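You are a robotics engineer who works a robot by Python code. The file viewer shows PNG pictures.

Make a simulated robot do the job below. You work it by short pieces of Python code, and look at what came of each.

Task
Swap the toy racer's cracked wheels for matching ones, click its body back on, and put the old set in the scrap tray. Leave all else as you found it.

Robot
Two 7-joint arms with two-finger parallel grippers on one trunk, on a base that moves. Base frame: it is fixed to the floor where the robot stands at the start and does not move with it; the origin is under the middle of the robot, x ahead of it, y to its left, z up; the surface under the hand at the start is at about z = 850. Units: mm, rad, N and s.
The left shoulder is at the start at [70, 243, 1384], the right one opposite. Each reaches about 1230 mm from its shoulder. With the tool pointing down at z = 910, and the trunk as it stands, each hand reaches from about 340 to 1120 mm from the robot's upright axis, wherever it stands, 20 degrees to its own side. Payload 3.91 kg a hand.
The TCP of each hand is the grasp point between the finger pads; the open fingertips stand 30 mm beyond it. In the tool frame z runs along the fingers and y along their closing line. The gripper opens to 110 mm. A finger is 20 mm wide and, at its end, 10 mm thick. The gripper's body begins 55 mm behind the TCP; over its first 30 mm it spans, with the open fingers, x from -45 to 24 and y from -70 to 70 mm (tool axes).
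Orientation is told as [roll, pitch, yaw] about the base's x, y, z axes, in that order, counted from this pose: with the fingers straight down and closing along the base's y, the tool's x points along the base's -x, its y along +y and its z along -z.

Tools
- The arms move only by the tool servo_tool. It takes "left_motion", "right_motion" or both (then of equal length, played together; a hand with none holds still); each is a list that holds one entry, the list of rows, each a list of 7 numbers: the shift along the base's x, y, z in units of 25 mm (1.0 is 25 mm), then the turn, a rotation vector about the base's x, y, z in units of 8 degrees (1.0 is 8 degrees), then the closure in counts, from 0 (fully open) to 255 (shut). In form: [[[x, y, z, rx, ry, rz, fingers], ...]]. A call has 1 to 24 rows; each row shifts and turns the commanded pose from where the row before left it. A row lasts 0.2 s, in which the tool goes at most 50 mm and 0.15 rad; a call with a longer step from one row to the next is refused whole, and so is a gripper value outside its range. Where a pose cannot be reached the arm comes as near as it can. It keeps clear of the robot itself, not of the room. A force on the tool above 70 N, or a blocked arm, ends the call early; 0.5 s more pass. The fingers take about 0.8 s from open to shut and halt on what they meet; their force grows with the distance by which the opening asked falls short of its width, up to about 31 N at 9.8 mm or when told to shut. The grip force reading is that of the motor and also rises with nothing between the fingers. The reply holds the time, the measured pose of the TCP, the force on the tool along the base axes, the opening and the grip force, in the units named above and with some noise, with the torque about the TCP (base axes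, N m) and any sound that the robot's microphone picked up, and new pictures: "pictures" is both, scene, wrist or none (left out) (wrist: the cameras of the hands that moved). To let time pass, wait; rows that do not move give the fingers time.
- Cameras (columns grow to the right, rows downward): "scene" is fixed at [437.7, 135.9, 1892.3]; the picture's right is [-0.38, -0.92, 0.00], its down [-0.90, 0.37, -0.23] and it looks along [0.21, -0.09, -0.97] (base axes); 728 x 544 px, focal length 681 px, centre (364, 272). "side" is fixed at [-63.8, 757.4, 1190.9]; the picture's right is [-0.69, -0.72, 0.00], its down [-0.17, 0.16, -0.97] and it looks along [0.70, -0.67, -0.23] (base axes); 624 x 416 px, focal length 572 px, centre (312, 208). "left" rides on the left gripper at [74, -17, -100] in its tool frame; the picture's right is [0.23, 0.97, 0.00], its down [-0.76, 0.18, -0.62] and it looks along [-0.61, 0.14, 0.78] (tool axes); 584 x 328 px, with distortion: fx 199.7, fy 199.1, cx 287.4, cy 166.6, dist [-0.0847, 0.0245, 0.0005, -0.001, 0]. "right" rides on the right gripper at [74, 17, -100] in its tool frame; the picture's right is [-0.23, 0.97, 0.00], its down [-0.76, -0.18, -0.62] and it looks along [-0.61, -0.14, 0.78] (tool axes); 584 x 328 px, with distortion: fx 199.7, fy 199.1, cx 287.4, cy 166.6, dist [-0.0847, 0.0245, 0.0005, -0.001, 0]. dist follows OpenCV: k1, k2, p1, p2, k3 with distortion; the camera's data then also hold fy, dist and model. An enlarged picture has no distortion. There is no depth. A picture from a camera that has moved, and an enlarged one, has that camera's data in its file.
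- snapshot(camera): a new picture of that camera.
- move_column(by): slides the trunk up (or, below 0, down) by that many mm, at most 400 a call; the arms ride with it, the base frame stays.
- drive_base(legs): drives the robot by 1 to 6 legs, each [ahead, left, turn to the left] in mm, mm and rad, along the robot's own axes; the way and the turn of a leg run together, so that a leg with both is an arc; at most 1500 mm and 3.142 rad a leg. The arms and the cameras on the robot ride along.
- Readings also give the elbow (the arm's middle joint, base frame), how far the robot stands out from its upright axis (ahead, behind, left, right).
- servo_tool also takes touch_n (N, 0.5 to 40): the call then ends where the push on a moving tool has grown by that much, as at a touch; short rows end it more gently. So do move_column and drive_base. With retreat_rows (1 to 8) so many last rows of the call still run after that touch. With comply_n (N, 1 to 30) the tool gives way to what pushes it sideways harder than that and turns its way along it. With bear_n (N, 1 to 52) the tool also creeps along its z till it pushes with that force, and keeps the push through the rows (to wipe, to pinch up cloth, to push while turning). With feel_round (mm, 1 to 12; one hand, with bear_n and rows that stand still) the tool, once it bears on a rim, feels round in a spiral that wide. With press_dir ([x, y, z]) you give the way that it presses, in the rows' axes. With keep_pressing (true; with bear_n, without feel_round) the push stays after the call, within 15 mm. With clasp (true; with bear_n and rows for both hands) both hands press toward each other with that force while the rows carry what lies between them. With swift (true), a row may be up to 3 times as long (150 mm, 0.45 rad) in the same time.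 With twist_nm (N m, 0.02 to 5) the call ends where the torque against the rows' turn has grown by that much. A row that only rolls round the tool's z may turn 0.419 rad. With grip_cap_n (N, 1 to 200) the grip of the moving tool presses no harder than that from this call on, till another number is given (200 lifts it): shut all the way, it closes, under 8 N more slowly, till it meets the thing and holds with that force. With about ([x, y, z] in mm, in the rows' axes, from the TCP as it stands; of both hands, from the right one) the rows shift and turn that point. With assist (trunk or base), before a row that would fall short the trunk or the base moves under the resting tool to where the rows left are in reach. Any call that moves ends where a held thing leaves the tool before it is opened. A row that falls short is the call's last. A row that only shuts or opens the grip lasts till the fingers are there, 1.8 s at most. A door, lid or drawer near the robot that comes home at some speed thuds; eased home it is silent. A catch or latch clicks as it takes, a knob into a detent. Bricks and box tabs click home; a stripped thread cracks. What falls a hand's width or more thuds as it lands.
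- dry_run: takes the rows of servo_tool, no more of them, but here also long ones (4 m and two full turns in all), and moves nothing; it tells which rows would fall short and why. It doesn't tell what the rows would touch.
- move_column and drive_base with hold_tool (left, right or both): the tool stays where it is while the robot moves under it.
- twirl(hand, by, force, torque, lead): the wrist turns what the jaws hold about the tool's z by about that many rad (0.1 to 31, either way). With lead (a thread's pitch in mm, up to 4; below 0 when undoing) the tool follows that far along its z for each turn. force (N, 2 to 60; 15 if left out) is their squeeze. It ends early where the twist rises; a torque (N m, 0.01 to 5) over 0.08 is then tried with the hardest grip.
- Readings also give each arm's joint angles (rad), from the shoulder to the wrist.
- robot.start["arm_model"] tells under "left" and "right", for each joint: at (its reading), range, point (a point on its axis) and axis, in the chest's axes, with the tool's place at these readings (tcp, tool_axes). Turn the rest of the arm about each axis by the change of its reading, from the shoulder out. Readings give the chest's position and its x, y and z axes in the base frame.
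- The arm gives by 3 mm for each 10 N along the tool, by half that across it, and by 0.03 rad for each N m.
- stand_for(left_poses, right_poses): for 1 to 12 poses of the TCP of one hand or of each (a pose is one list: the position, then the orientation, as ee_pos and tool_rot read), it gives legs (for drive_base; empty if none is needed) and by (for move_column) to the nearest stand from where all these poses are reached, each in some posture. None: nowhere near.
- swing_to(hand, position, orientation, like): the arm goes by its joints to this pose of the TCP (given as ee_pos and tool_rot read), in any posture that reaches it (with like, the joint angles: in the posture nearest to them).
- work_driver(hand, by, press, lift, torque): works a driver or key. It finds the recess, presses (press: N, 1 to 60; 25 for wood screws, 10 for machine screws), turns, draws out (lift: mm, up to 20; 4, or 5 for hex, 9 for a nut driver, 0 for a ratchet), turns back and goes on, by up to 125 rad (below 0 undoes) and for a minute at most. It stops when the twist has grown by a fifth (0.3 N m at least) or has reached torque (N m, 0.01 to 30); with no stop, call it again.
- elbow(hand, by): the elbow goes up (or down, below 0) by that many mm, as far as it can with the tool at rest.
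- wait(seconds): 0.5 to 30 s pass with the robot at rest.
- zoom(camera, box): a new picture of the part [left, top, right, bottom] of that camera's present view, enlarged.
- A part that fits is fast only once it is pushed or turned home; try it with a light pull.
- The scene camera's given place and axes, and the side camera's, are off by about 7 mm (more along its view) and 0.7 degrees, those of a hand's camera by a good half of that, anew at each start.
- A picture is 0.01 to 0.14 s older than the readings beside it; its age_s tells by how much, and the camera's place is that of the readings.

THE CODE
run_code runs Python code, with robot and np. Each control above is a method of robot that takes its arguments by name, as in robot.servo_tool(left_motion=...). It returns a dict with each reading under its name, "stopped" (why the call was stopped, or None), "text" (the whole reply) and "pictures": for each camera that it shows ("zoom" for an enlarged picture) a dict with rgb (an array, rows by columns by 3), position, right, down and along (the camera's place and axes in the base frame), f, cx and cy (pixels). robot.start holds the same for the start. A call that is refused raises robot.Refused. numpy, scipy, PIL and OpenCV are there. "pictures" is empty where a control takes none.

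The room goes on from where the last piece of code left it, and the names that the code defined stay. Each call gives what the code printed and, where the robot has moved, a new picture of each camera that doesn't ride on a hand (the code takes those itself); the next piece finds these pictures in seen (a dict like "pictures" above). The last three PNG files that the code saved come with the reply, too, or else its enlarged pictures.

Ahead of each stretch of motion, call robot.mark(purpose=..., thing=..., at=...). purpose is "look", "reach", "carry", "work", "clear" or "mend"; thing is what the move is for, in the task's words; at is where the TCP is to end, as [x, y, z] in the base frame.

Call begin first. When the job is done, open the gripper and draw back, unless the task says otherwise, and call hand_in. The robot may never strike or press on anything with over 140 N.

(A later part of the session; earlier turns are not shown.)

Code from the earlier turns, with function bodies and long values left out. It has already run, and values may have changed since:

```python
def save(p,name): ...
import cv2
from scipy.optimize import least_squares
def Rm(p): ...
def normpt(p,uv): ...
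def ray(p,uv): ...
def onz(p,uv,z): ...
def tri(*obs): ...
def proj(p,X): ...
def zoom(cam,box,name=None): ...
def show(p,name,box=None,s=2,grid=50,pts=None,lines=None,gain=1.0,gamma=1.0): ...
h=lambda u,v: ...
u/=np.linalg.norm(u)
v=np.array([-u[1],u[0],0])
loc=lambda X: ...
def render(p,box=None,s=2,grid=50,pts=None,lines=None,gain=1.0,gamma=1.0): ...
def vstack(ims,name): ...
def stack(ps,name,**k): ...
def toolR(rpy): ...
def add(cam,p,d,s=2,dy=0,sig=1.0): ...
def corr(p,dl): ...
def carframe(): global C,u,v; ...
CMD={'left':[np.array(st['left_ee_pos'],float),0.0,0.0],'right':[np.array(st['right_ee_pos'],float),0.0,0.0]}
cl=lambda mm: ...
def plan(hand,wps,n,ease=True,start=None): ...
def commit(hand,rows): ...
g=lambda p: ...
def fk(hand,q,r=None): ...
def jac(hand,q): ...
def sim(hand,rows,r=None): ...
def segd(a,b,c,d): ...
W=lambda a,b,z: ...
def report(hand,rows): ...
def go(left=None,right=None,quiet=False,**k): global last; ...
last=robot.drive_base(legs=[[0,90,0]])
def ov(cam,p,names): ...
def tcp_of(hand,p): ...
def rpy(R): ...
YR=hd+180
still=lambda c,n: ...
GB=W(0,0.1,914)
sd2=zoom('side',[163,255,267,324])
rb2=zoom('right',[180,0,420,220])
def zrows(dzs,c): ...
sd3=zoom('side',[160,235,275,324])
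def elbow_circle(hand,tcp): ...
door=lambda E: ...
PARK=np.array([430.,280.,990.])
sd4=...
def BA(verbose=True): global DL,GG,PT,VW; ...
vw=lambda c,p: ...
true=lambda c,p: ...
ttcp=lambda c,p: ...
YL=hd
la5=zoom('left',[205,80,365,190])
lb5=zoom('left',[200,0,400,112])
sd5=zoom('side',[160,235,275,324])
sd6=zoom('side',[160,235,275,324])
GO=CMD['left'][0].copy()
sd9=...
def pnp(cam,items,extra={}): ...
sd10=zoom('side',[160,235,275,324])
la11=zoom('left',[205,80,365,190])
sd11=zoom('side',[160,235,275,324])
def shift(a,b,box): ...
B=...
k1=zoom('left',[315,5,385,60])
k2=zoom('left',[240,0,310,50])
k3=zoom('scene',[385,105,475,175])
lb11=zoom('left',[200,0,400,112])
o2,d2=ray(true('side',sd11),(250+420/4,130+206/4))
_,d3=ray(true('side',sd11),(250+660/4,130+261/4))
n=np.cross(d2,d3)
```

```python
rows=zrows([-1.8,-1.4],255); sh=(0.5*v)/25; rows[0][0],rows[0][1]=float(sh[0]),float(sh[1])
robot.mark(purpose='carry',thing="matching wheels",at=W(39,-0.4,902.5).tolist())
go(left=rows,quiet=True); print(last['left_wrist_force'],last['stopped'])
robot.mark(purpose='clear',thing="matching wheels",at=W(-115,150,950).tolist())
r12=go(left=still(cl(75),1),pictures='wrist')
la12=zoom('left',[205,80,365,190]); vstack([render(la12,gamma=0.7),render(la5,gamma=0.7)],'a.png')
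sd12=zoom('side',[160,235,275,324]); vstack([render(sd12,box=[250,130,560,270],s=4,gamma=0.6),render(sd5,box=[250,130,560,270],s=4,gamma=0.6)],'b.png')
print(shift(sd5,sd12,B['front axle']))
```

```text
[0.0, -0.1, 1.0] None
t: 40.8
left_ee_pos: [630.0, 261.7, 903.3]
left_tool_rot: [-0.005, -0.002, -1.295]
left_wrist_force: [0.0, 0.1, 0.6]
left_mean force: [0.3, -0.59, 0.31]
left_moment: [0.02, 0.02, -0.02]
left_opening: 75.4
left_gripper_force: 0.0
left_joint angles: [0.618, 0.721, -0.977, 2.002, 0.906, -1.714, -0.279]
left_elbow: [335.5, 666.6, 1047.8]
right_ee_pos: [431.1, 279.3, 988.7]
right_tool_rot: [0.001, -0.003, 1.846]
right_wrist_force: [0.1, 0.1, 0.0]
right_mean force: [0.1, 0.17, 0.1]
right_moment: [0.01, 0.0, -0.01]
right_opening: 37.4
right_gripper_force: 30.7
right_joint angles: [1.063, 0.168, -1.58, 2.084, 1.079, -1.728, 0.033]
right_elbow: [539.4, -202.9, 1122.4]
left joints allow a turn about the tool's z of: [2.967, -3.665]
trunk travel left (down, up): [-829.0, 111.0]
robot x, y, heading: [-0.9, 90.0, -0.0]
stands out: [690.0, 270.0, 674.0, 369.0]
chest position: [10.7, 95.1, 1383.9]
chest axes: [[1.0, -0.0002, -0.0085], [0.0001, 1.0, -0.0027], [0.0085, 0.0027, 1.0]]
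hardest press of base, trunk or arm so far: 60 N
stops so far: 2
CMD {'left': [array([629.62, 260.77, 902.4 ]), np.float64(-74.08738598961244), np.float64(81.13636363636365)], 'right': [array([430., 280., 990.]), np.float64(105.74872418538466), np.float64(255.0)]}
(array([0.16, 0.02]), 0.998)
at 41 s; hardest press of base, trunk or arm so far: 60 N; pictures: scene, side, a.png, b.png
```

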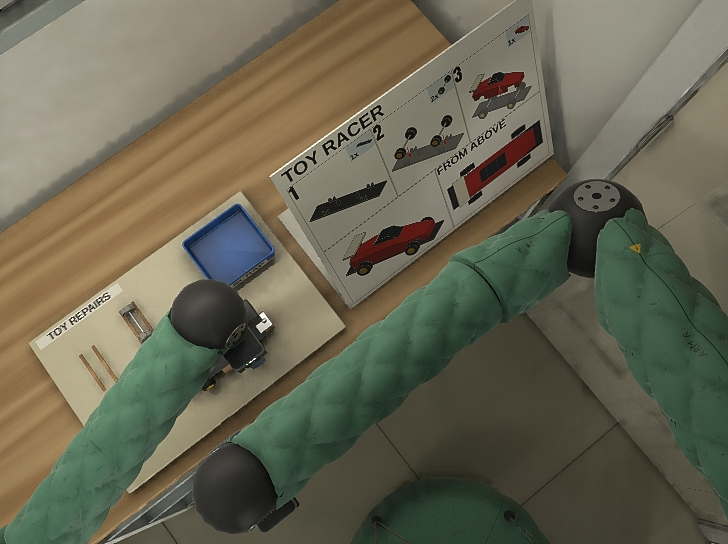

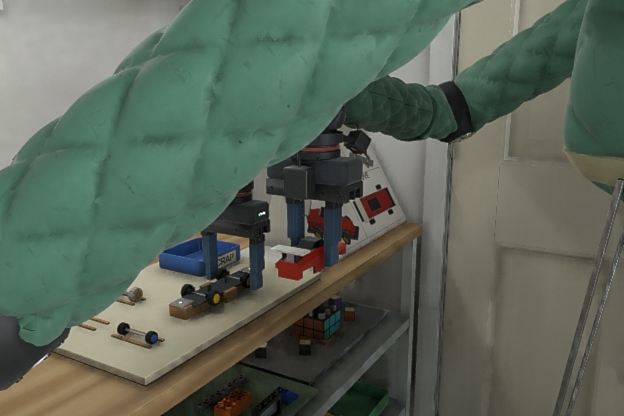

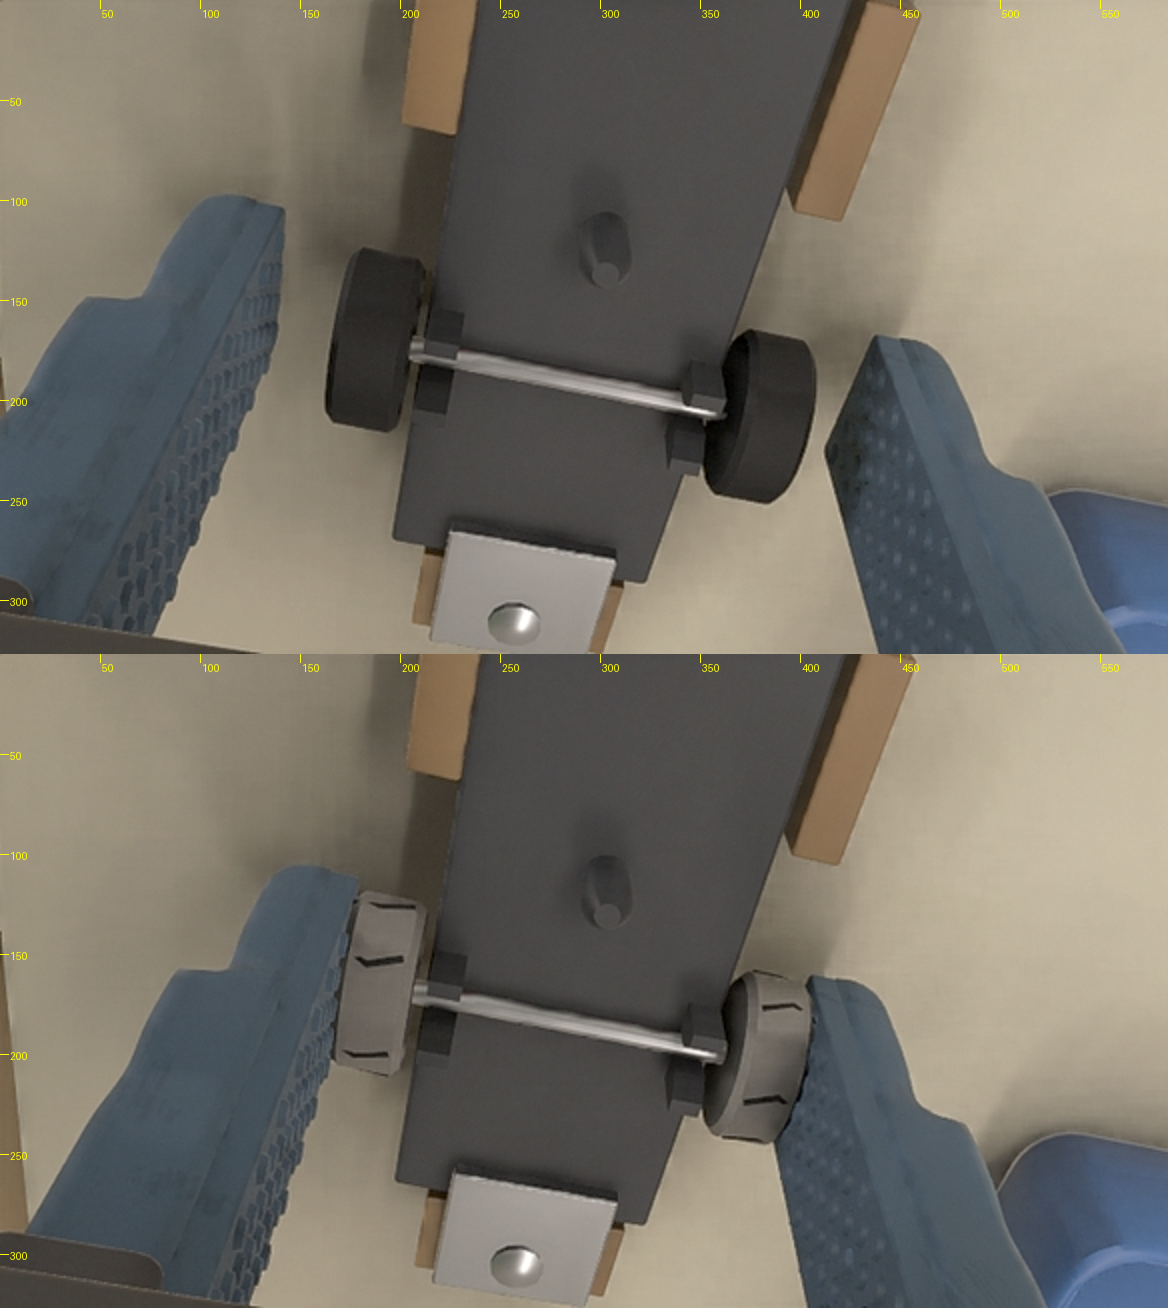

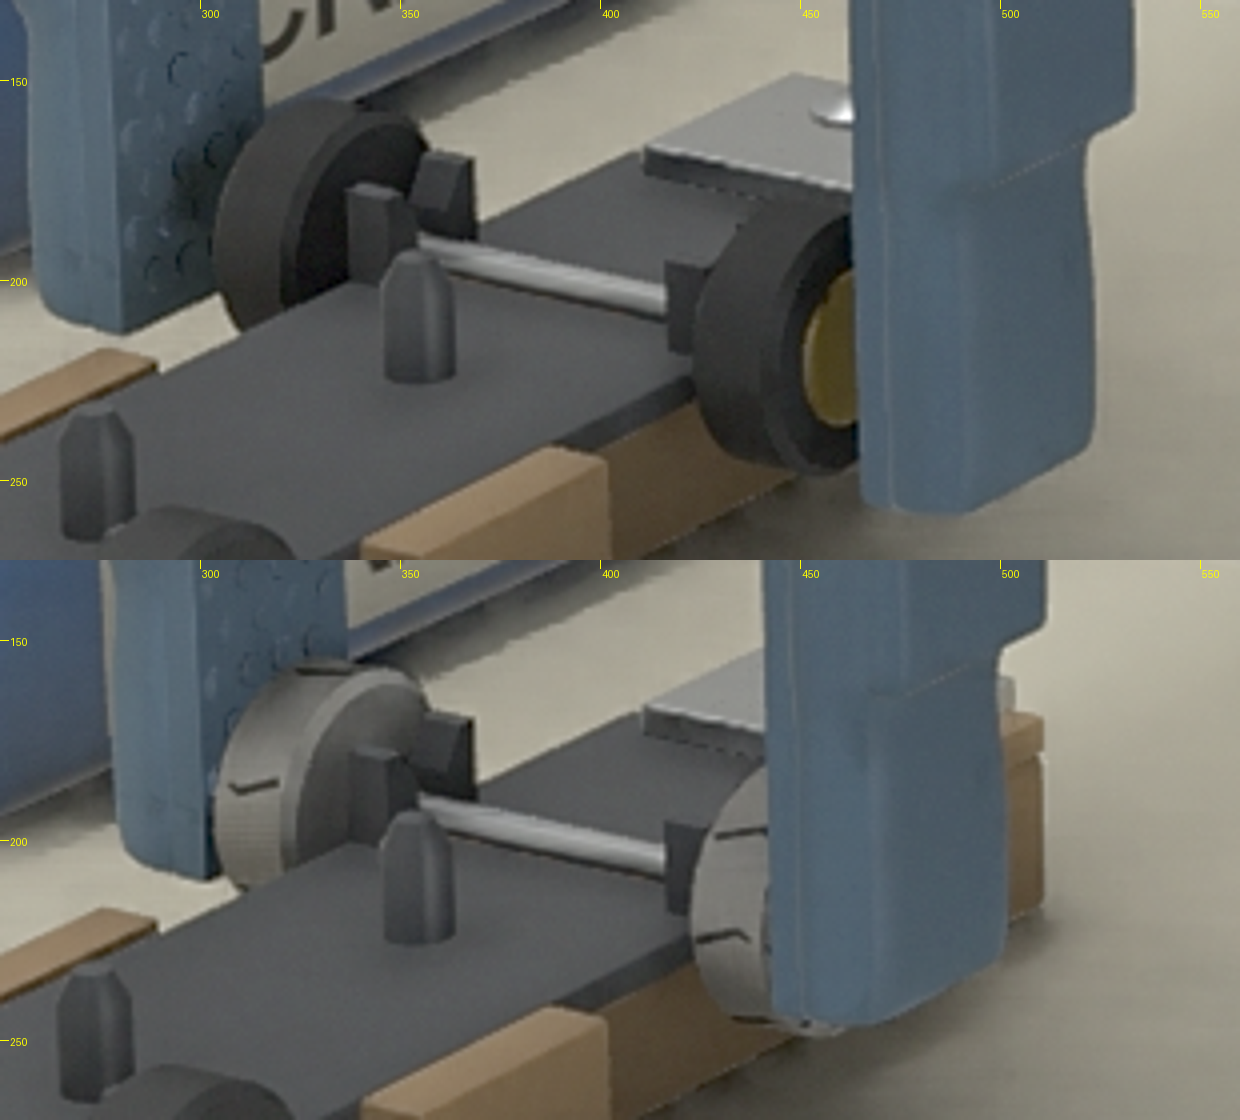

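```python
WAIT=W(-115,150,945); c75=cl(75)
p0=CMD['left'][0]
rowsL,XL=plan('left',[(p0+[0,0,26],YL,c75),(W(15,26,948),YL,c75),(WAIT,YL,c75)],12)
rowsR,XR=plan('right',[((592,296.3,962),YR,255),(GB+[0,0,28],YR,255),(GB+[0,0,16],YR,255)],12)
rowsL+=still(round(c75),6); rowsR=still(255,6)+rowsR
d=robot.dry_run(left_motion=[rowsL],right_motion=[rowsR]); print(d['text'])
if 'every row' in d['text']:
    robot.mark(purpose='carry',thing="racer's body",at=GB.tolist())
    r13=go(left=rowsL,right=rowsR,pictures='wrist')
    rb13=zoom('right',[180,0,420,220]); vstack([render(rb13,gamma=0.7),render(rb2,gamma=0.7)],'a.png')
    sd13=zoom('side',[163,255,267,324]); vstack([render(sd13,gamma=0.6)],'b.png')
    show(r13['pictures']['left'],'c.png')
```

```text
every row is in reach
t: 44.9
left_ee_pos: [731.5, 452.0, 943.4]
left_tool_rot: [-0.005, -0.002, -1.295]
left_wrist_force: [0.5, 0.6, -0.1]
left_moment: [0.01, 0.0, 0.02]
left_opening: 75.4
left_gripper_force: 0.1
left_joint angles: [0.686, 0.902, -0.85, 1.801, 1.07, -1.641, -0.607]
left_elbow: [315.6, 738.4, 1125.6]
right_ee_pos: [620.6, 298.9, 927.7]
right_tool_rot: [0.001, -0.003, 1.846]
right_wrist_force: [0.0, 0.1, -0.5]
right_moment: [-0.01, 0.01, -0.01]
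right_opening: 37.4
right_gripper_force: 30.7
right_joint angles: [1.094, 0.161, -1.538, 1.688, 1.091, -1.574, -0.33]
right_elbow: [548.4, -202.6, 1138.3]
left joints allow a turn about the tool's z of: [2.443, -3.84]
right joints allow a turn about the tool's z of: [3.84, -2.793]
trunk travel left (down, up): [-829.0, 111.0]
robot x, y, heading: [-0.9, 90.0, -0.0]
stands out: [792.0, 270.0, 753.0, 352.0]
chest position: [13.0, 95.2, 1384.3]
chest axes: [[1.0, -0.0002, -0.0092], [0.0002, 1.0, -0.0038], [0.0092, 0.0038, 1.0]]
hardest press of base, trunk or arm so far: 60 N
stops so far: 2
CMD {'left': [array([731.68, 449.9 , 945.  ]), np.float64(-74.08738598961244), np.float64(81.0)], 'right': [array([617.41, 298.8 , 930.  ]), np.float64(105.74872418538466), np.float64(255.0)]}
at 45 s; hardest press of base, trunk or arm so far: 60 N; pictures: scene, side, a.png, b.png, c.png
```

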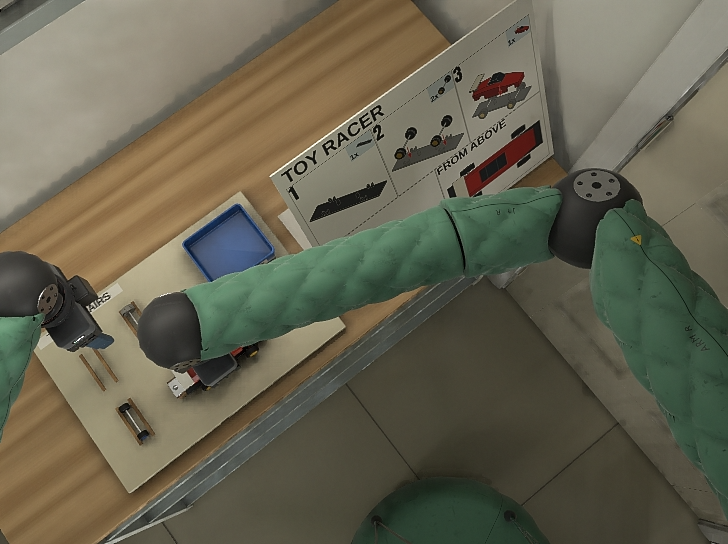

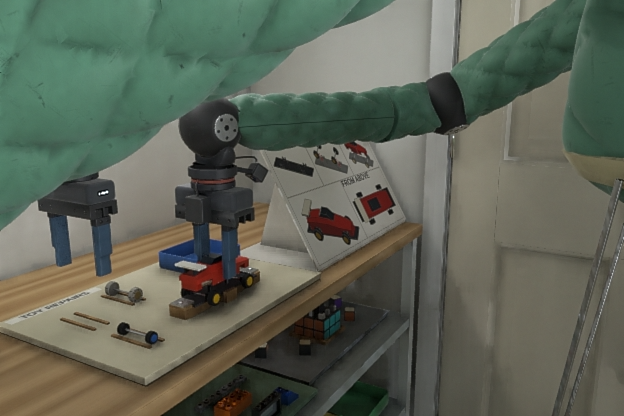

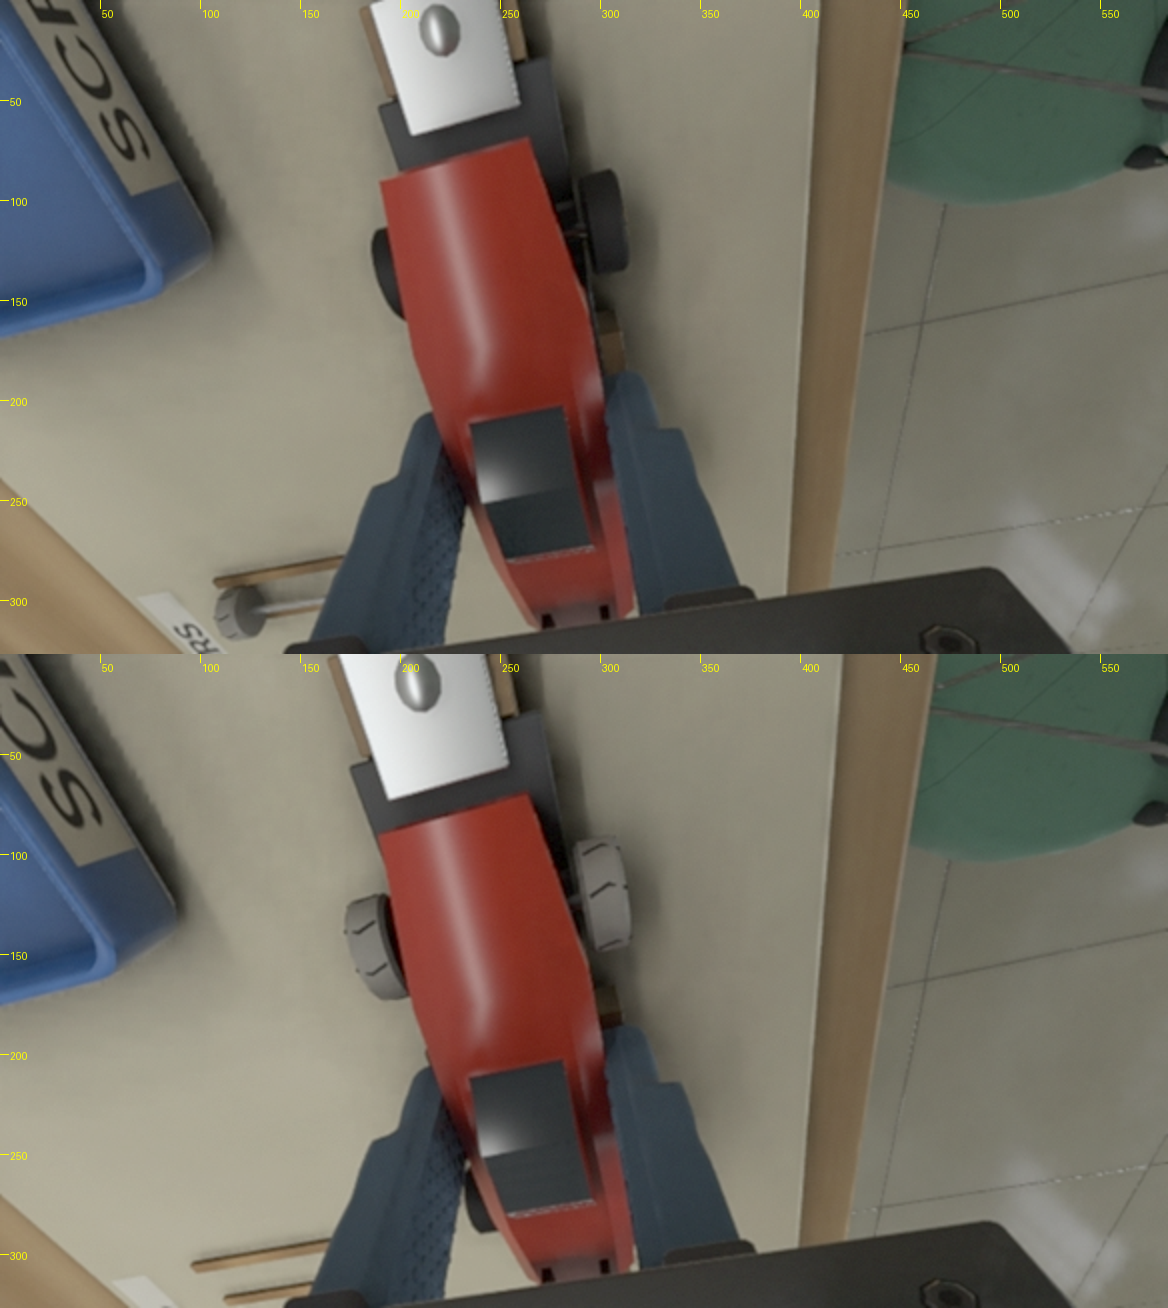

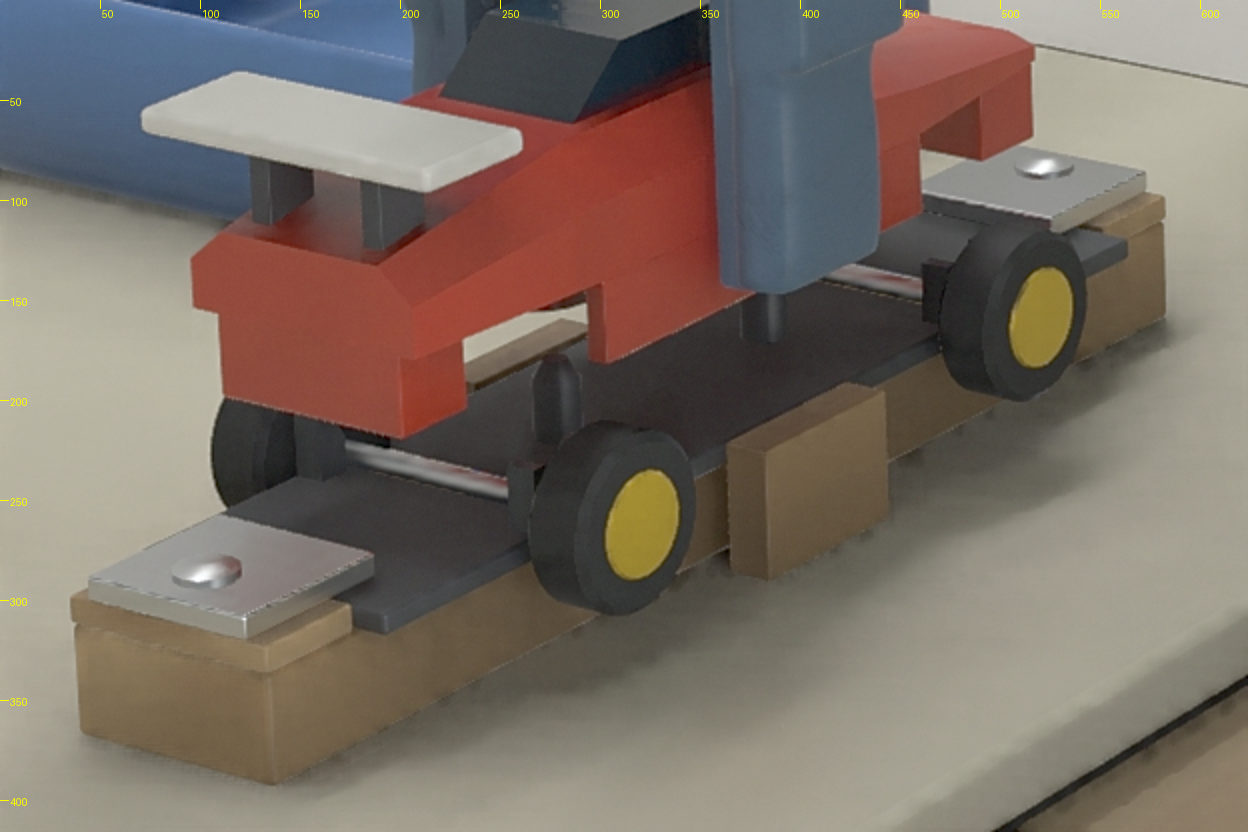

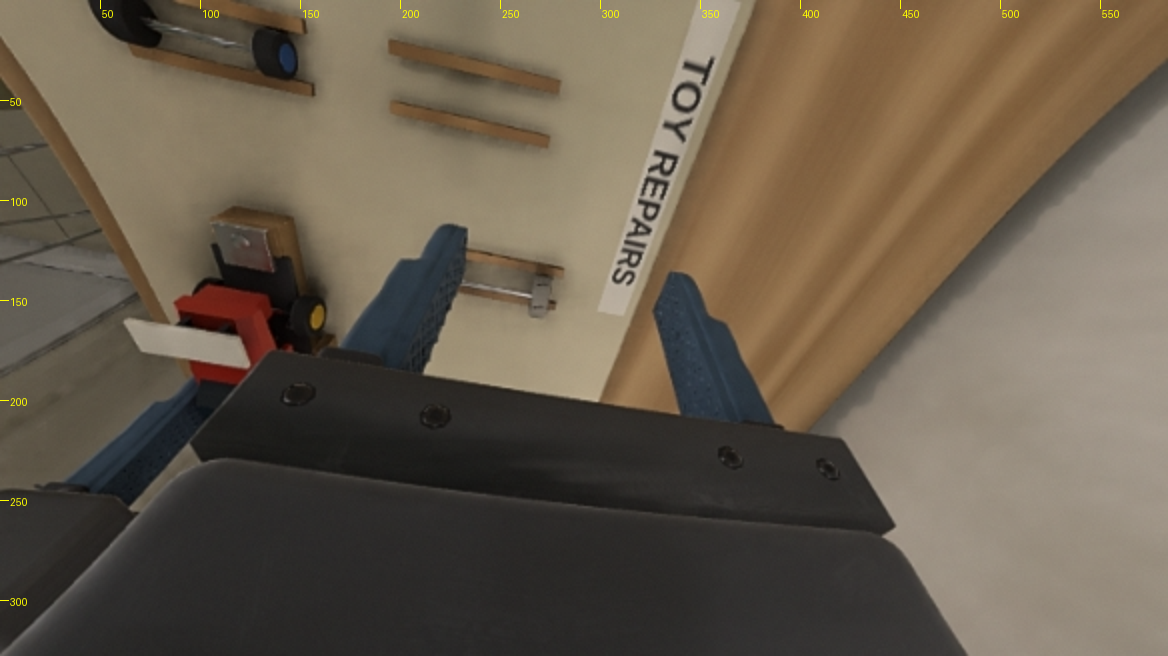

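```python
q2=true('side',sd2); q13=true('side',sd13)
pairs=[((417,566),(403,438),879.3),((208,387),(191,259),894),((1043,160),(1034,46),888),((588,249),(575,122),906.5)]
Xs=[onz(q2,h(*a),z) for a,b,z in pairs]; print(np.array([loc(x) for x in Xs]))
c2=corr(rb2,DL['right']); pp=[((388,145),(412,135)),((507,110),(519,104)),((418,30),(440,30)),((192,612),(214,580)),((74,211),(130,195))]
Ys=[onz(c2,h(*a),z) for (a,b),z in zip(pp[:4],(882.3,882.3,883.5,864.7))]
def res(d):
    r=[]
    for X,(a,b,z) in zip(Xs,pairs): r+=list(proj(q13,X+d)-h(*b))
    c=dict(c2); c['position']=c2['position']+d
    for Y,(a,b) in zip(Ys,pp): r+=list(proj(c,Y)-h(*b))
    return r
s=least_squares(res,[0,0,16.]); dB=s.x; print(dB,dB@u,dB@v,s.fun)
for k,b in {'chassis rear':[172,298,215,322],'chassis front':[548,112,570,135],'jig':[40,330,140,395]}.items(): print(k,shift(sd2,sd13,b))
```

```text
[[-60.58 -13.29 879.3 ]
 [-58.02  20.32 894.  ]
 [ 71.7   -6.41 888.  ]
 [-24.93 -10.43 906.5 ]]
[ 1.45  0.26 15.63] 0.1479736212434756 1.470328089159592 [-0.57 -0.68  0.72  0.25 -1.22 -0.2  -0.56  0.32 -0.8   0.16 -0.76 -0.13 -0.33  1.16  0.04  1.08]
chassis rear (array([0.16, 0.55]), 0.979)
chassis front (array([0.65, 1.03]), 0.968)
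jig (array([0.3 , 1.23]), 0.983)
at 45 s; hardest press of base, trunk or arm so far: 60 N; pictures: none, as the robot has not moved
```

```python
SEAT=CMD['right'][0]-dB
rows=zrows([-2.5,-4,-3.5,-3,-2,-2,-1.5,-1],255); rows[0][0],rows[0][1]=float(-dB[0]/25),float(-dB[1]/25)
robot.mark(purpose='work',thing="racer's body",at=[618.,298.,912.5])
r14=go(right=rows+still(255,2),pictures='wrist')
rb14=zoom('right',[180,0,420,220]); vstack([render(rb14,gamma=0.7),render(rb2,gamma=0.7)],'a.png')
sd14=zoom('side',[163,255,267,324]); vstack([render(p_,box=[30,40,600,340],gamma=0.6) for p_ in (sd14,sd2)],'b.png')
BB={'spoiler':[70,90,275,170],'rear':[100,180,240,250],'nose':[455,55,525,100],'chassis rear':[172,298,215,322],'plate':[40,270,130,325]}
for k,b in BB.items(): print(k,shift(sd2,sd14,b))
```

```text
t: 46.9
left_ee_pos: [731.6, 451.9, 943.4]
left_tool_rot: [-0.005, -0.002, -1.295]
left_wrist_force: [-0.3, 0.0, 0.1]
left_mean force: [0.48, -0.16, -0.14]
left_moment: [-0.02, 0.03, 0.03]
left_opening: 75.4
left_gripper_force: 0.0
left_joint angles: [0.688, 0.902, -0.852, 1.801, 1.07, -1.641, -0.607]
left_elbow: [314.7, 740.1, 1122.8]
right_ee_pos: [617.4, 297.7, 912.5]
right_tool_rot: [0.0, -0.005, 1.846]
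right_wrist_force: [2.1, 1.8, 9.1]
right_mean force: [2.39, 1.57, 8.79]
right_moment: [0.03, -0.06, 0.01]
right_opening: 37.4
right_gripper_force: 31.3
right_joint angles: [1.086, 0.161, -1.557, 1.677, 1.079, -1.55, -0.332]
right_elbow: [547.9, -202.4, 1132.2]
right joints allow a turn about the tool's z of: [3.84, -2.793]
trunk travel left (down, up): [-829.0, 111.0]
robot x, y, heading: [-0.9, 90.0, -0.0]
stands out: [792.0, 270.0, 753.0, 352.0]
chest position: [12.4, 95.6, 1383.2]
chest axes: [[1.0, -0.0002, -0.0089], [0.0002, 1.0, -0.0037], [0.0089, 0.0037, 1.0]]
heard: snap
hardest press of base, trunk or arm so far: 60 N
stops so far: 2
CMD {'left': [array([731.68, 449.9 , 945.  ]), np.float64(-74.08738598961244), np.float64(81.0)], 'right': [array([615.96, 298.54, 910.5 ]), np.float64(105.74872418538466), np.float64(255.0)]}
spoiler (array([1.51, 1.19]), 0.996)
rear (array([1.  , 1.17]), 0.995)
nose (array([1.18, 0.87]), 0.989)
chassis rear (array([0.68, 0.85]), 0.978)
plate (array([0.63, 0.1 ]), 0.979)
at 47 s; hardest press of base, trunk or arm so far: 60 N; pictures: scene, side, a.png, b.png
```

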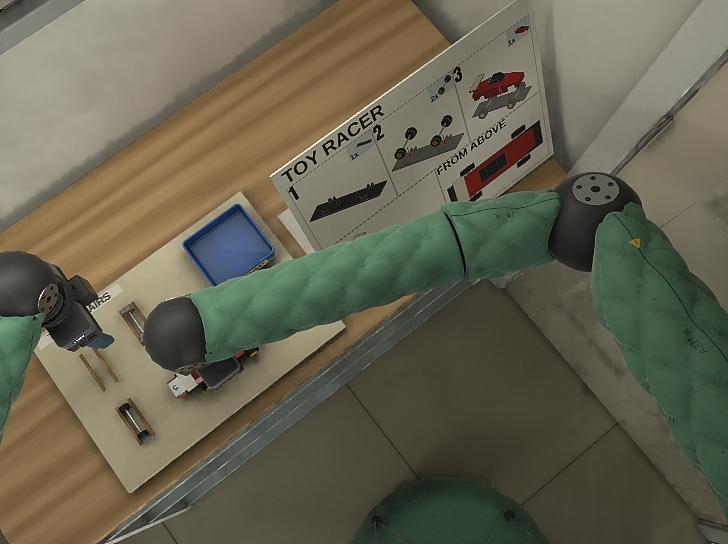

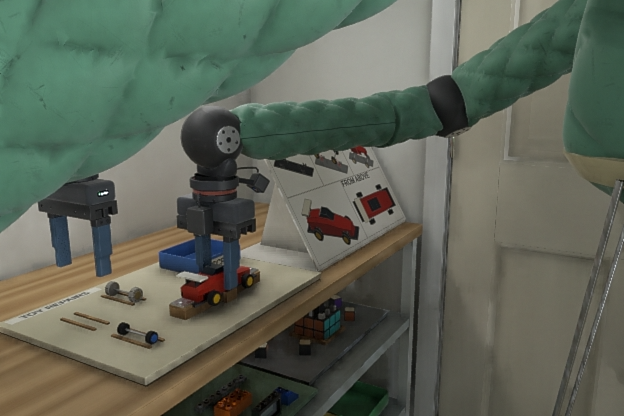

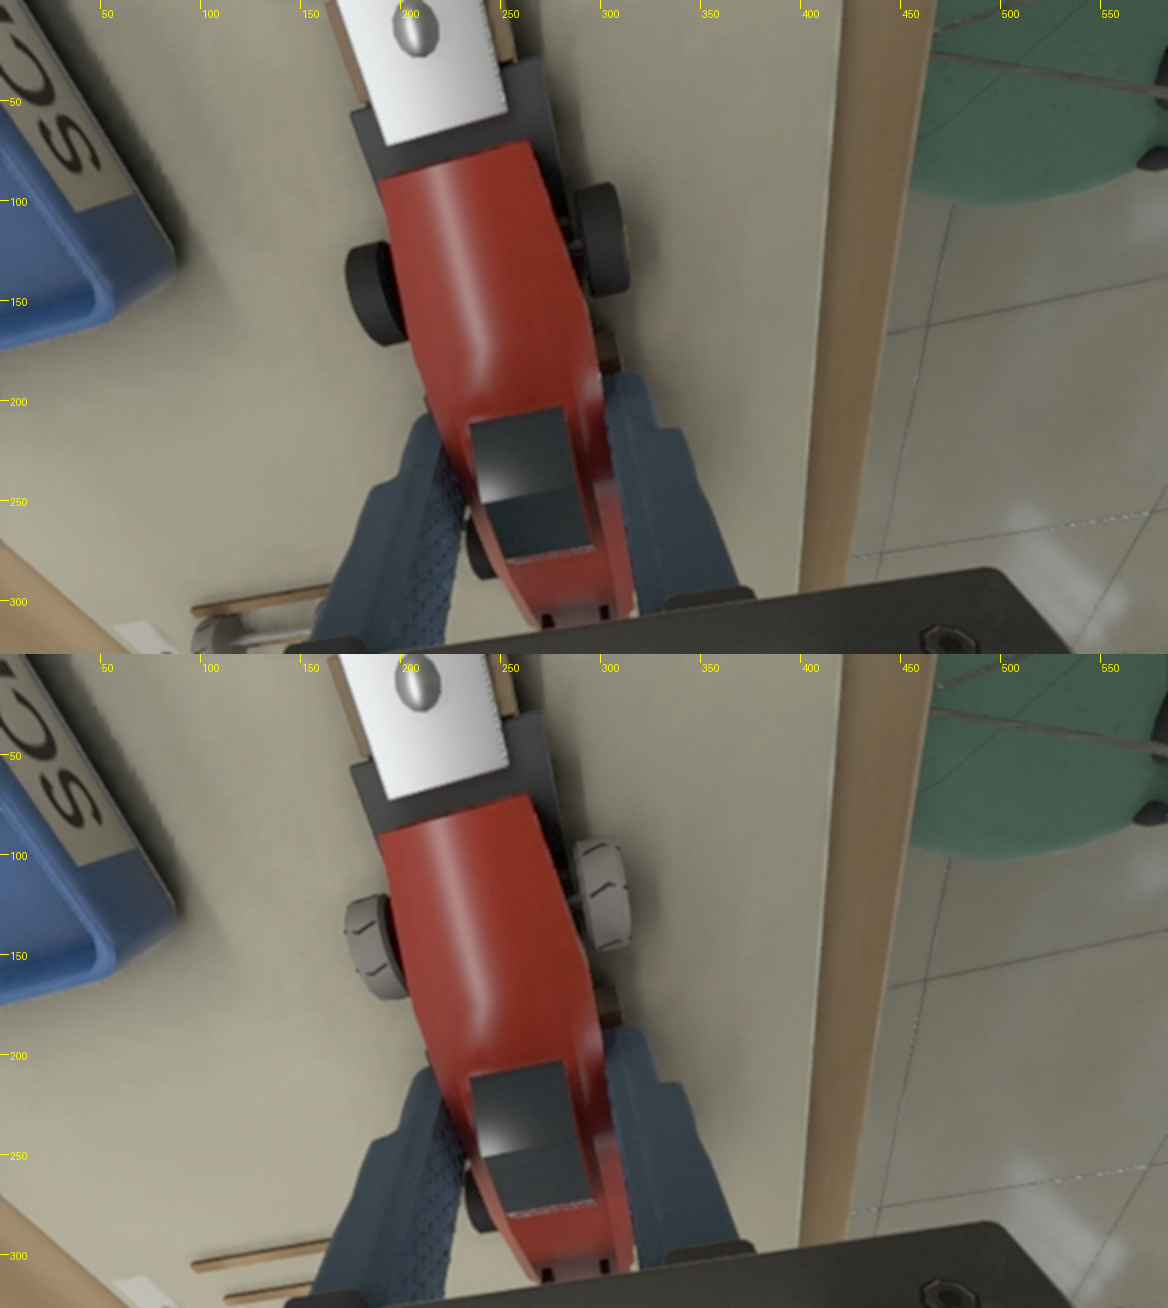

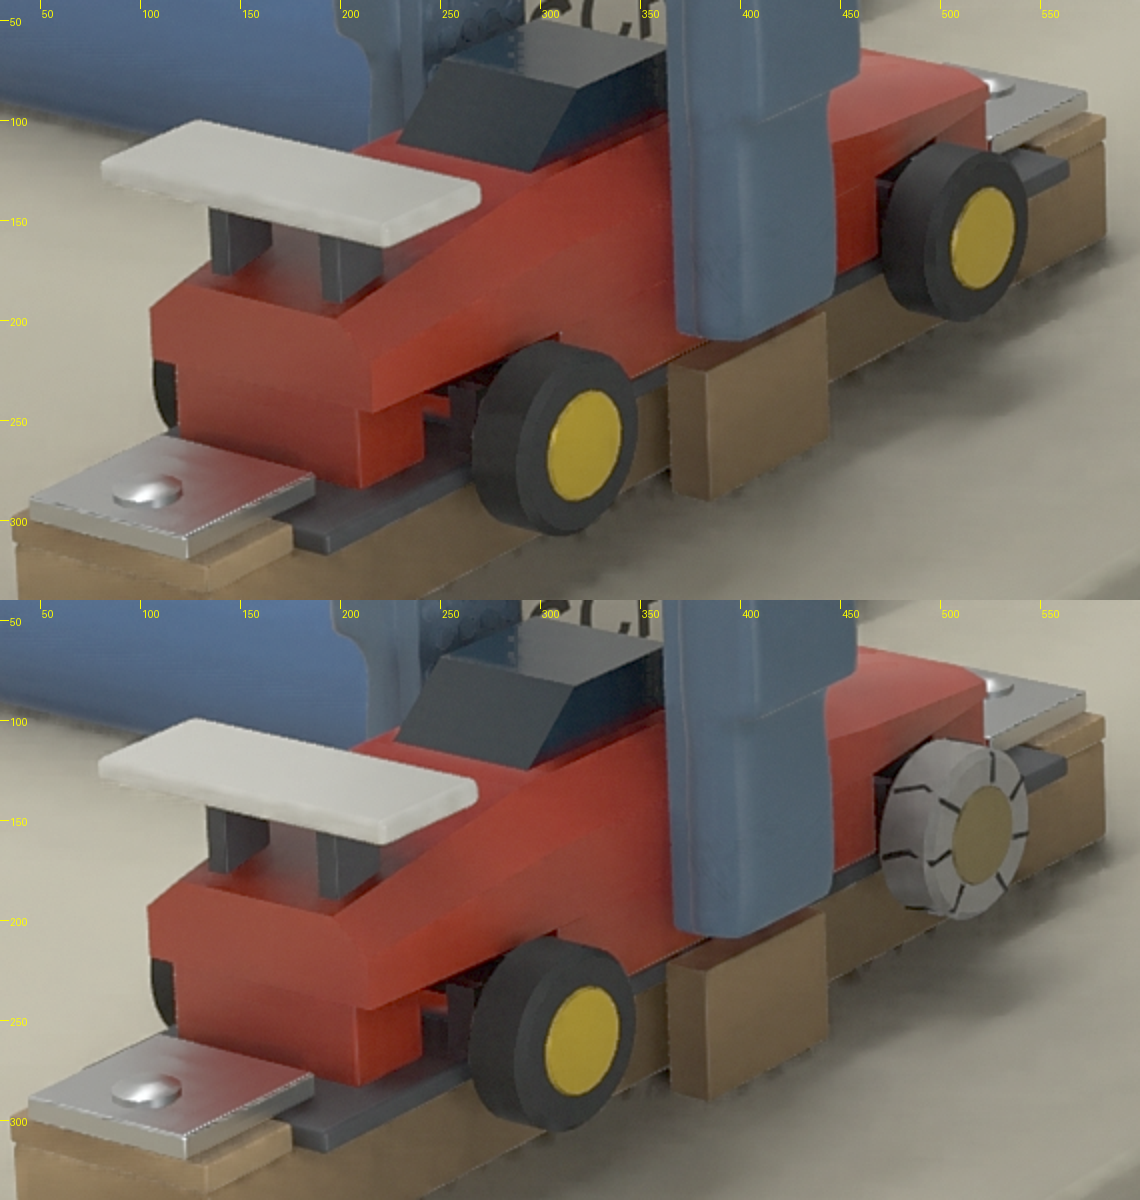

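```python
rows=zrows([2,2,1.2],255); rows[0][0],rows[0][1]=0.3/25,0.2/25
robot.mark(purpose='work',thing="racer's body (light pull to check)",at=[618.,298.,913.5])
r15=go(right=rows+still(255,3))
sd15=zoom('side',[163,255,267,324]); vstack([render(p_,box=[30,40,600,340],gamma=0.6) for p_ in (sd15,sd14)],'b.png')
for k,b in BB.items(): print(k,shift(sd14,sd15,b))
```

```text
t: 48.2
left_ee_pos: [731.8, 452.0, 943.5]
left_tool_rot: [-0.005, -0.002, -1.295]
left_wrist_force: [-0.4, 0.5, -0.5]
left_mean force: [-0.11, 0.08, 0.33]
left_moment: [0.01, 0.0, -0.01]
left_opening: 75.4
left_gripper_force: 0.1
left_joint angles: [0.688, 0.902, -0.85, 1.805, 1.07, -1.641, -0.606]
left_elbow: [315.5, 740.4, 1124.3]
right_ee_pos: [617.3, 297.5, 912.7]
right_tool_rot: [-0.001, -0.005, 1.845]
right_wrist_force: [4.0, 2.7, -2.3]
right_mean force: [3.2, 2.58, -3.3]
right_moment: [0.11, -0.16, 0.0]
right_opening: 37.4
right_gripper_force: 30.9
right_joint angles: [1.086, 0.162, -1.557, 1.682, 1.077, -1.552, -0.33]
right_elbow: [547.0, -205.7, 1134.1]
right joints allow a turn about the tool's z of: [3.84, -2.793]
trunk travel left (down, up): [-829.0, 111.0]
robot x, y, heading: [-0.9, 90.0, -0.0]
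stands out: [793.0, 270.0, 754.0, 352.0]
chest position: [13.9, 95.6, 1383.6]
chest axes: [[1.0, -0.0002, -0.0099], [0.0001, 1.0, -0.0041], [0.0099, 0.0041, 0.9999]]
hardest press of base, trunk or arm so far: 60 N
stops so far: 2
CMD {'left': [array([731.68, 449.9 , 945.  ]), np.float64(-74.08738598961244), np.float64(81.0)], 'right': [array([616.26, 298.74, 915.7 ]), np.float64(105.74872418538466), np.float64(255.0)]}
spoiler (array([ 0.57, -0.96]), 0.999)
rear (array([ 0.39, -0.99]), 0.997)
nose (array([ 0.38, -0.4 ]), 0.997)
chassis rear (array([ 0.02, -0.55]), 0.988)
plate (array([ 0.01, -0.09]), 0.996)
at 48 s; hardest press of base, trunk or arm so far: 60 N; pictures: scene, side, b.png
```

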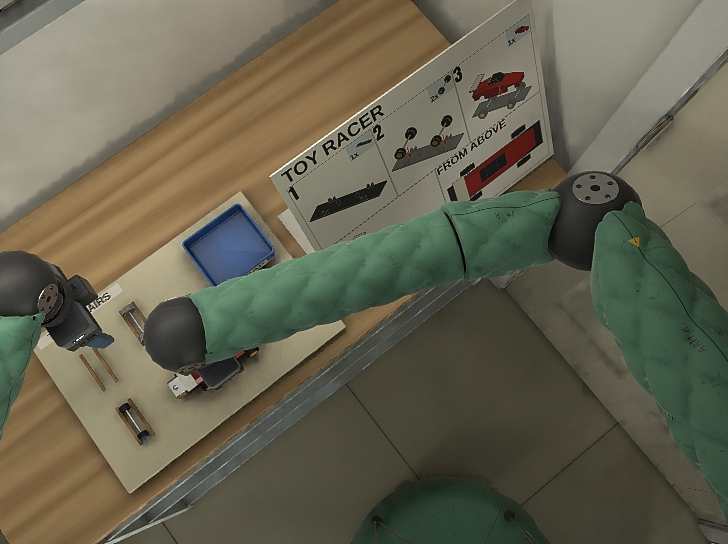

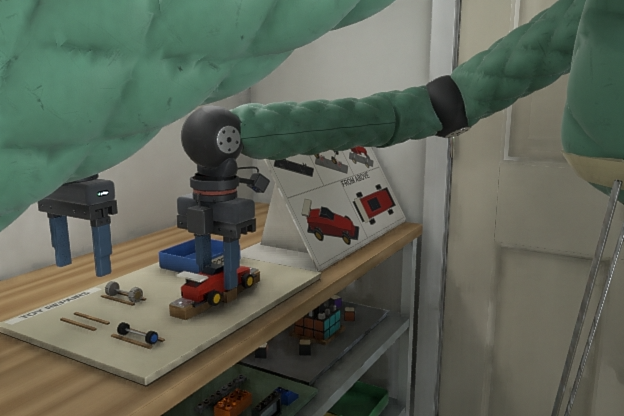

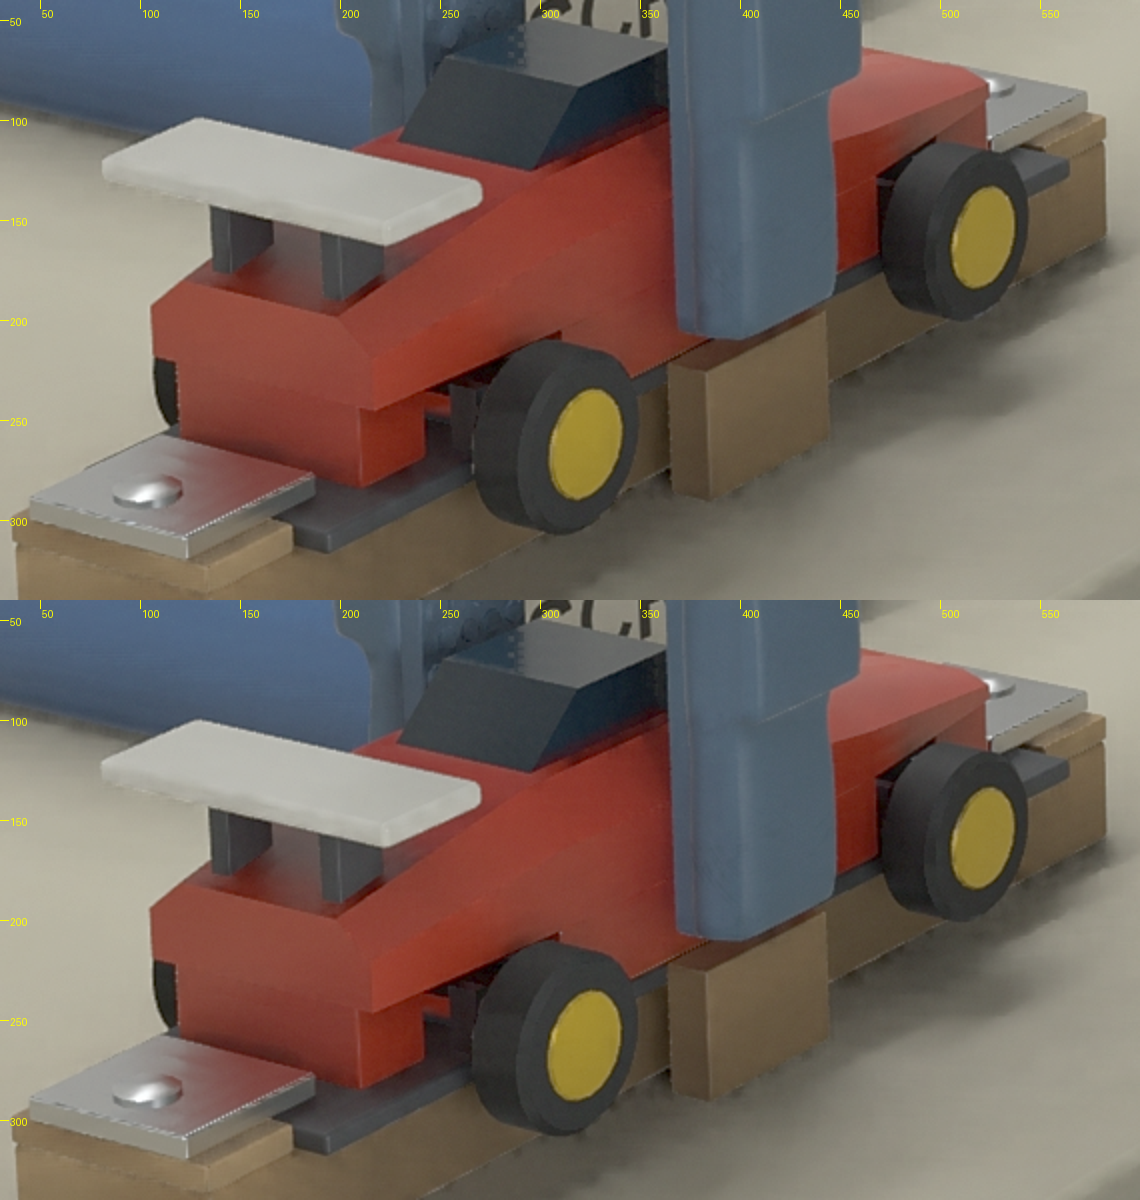

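```python
robot.mark(purpose='clear',thing="racer's body",at=PARK.tolist())
go(right=still(cl(64),1),quiet=True); print(last['right_opening'],[l for l in last['text'].split('\n') if 'heard' in l],last['stopped'])
p0=CMD['right'][0]; c64=cl(64)
rowsR,XR=plan('right',[(p0+[0,0,40],YR,c64),((585,296,985),YR,c64),(PARK+[0,0,10],YR,c64)],12)
rowsL,XL=plan('left',[(GO+[0,0,26],YL,c75),(GO,YL,c75)],8)
rowsR+=still(round(c64),2); rowsL=still(round(c75),6)+rowsL
d=robot.dry_run(left_motion=[rowsL],right_motion=[rowsR]); print(d['text'])
if 'every row' in d['text'] and last['right_opening']>55:
    robot.mark(purpose='reach',thing="old set of wheels (the right hand draws back)",at=GO.tolist())
    r16=go(left=rowsL,right=rowsR,pictures='wrist')
    la16=zoom('left',[205,80,365,190]); show(la16,'a.png',gamma=0.7,pts=[h(415,339),h(724,398)])
    tz=zoom('scene',[170,195,290,302]); show(tz,'b.png',gamma=0.7)
```

```text
64.2 [] None
every row is in reach
t: 53.0
left_ee_pos: [715.5, 403.6, 894.7]
left_tool_rot: [-0.005, -0.002, -1.295]
left_wrist_force: [-0.8, -0.3, 0.1]
left_moment: [0.01, 0.01, 0.01]
left_opening: 75.4
left_gripper_force: 0.1
left_joint angles: [0.644, 0.845, -0.894, 1.808, 0.998, -1.606, -0.548]
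left_elbow: [319.5, 716.5, 1094.3]
right_ee_pos: [430.3, 281.8, 999.5]
right_tool_rot: [0.002, -0.002, 1.848]
right_wrist_force: [0.0, -0.1, -0.7]
right_moment: [-0.02, 0.0, 0.01]
right_opening: 64.2
right_gripper_force: 0.1
right_joint angles: [1.068, 0.164, -1.569, 2.094, 1.086, -1.742, 0.038]
right_elbow: [545.1, -205.2, 1123.4]
left joints allow a turn about the tool's z of: [2.443, -4.014]
right joints allow a turn about the tool's z of: [3.142, -3.142]
trunk travel left (down, up): [-829.0, 111.0]
robot x, y, heading: [-0.9, 90.0, -0.0]
stands out: [774.0, 270.0, 731.0, 366.0]
chest position: [12.7, 94.5, 1384.1]
chest axes: [[1.0, -0.0002, -0.0087], [0.0002, 1.0, -0.0034], [0.0087, 0.0034, 1.0]]
hardest press of base, trunk or arm so far: 60 N
stops so far: 2
CMD {'left': [array([713.78, 403.03, 895.7 ]), np.float64(-74.08738598961244), np.float64(81.0)], 'right': [array([ 430.,  280., 1000.]), np.float64(105.74872418538466), np.float64(107.0)]}
at 53 s; hardest press of base, trunk or arm so far: 60 N; pictures: scene, side, a.png, b.png
```

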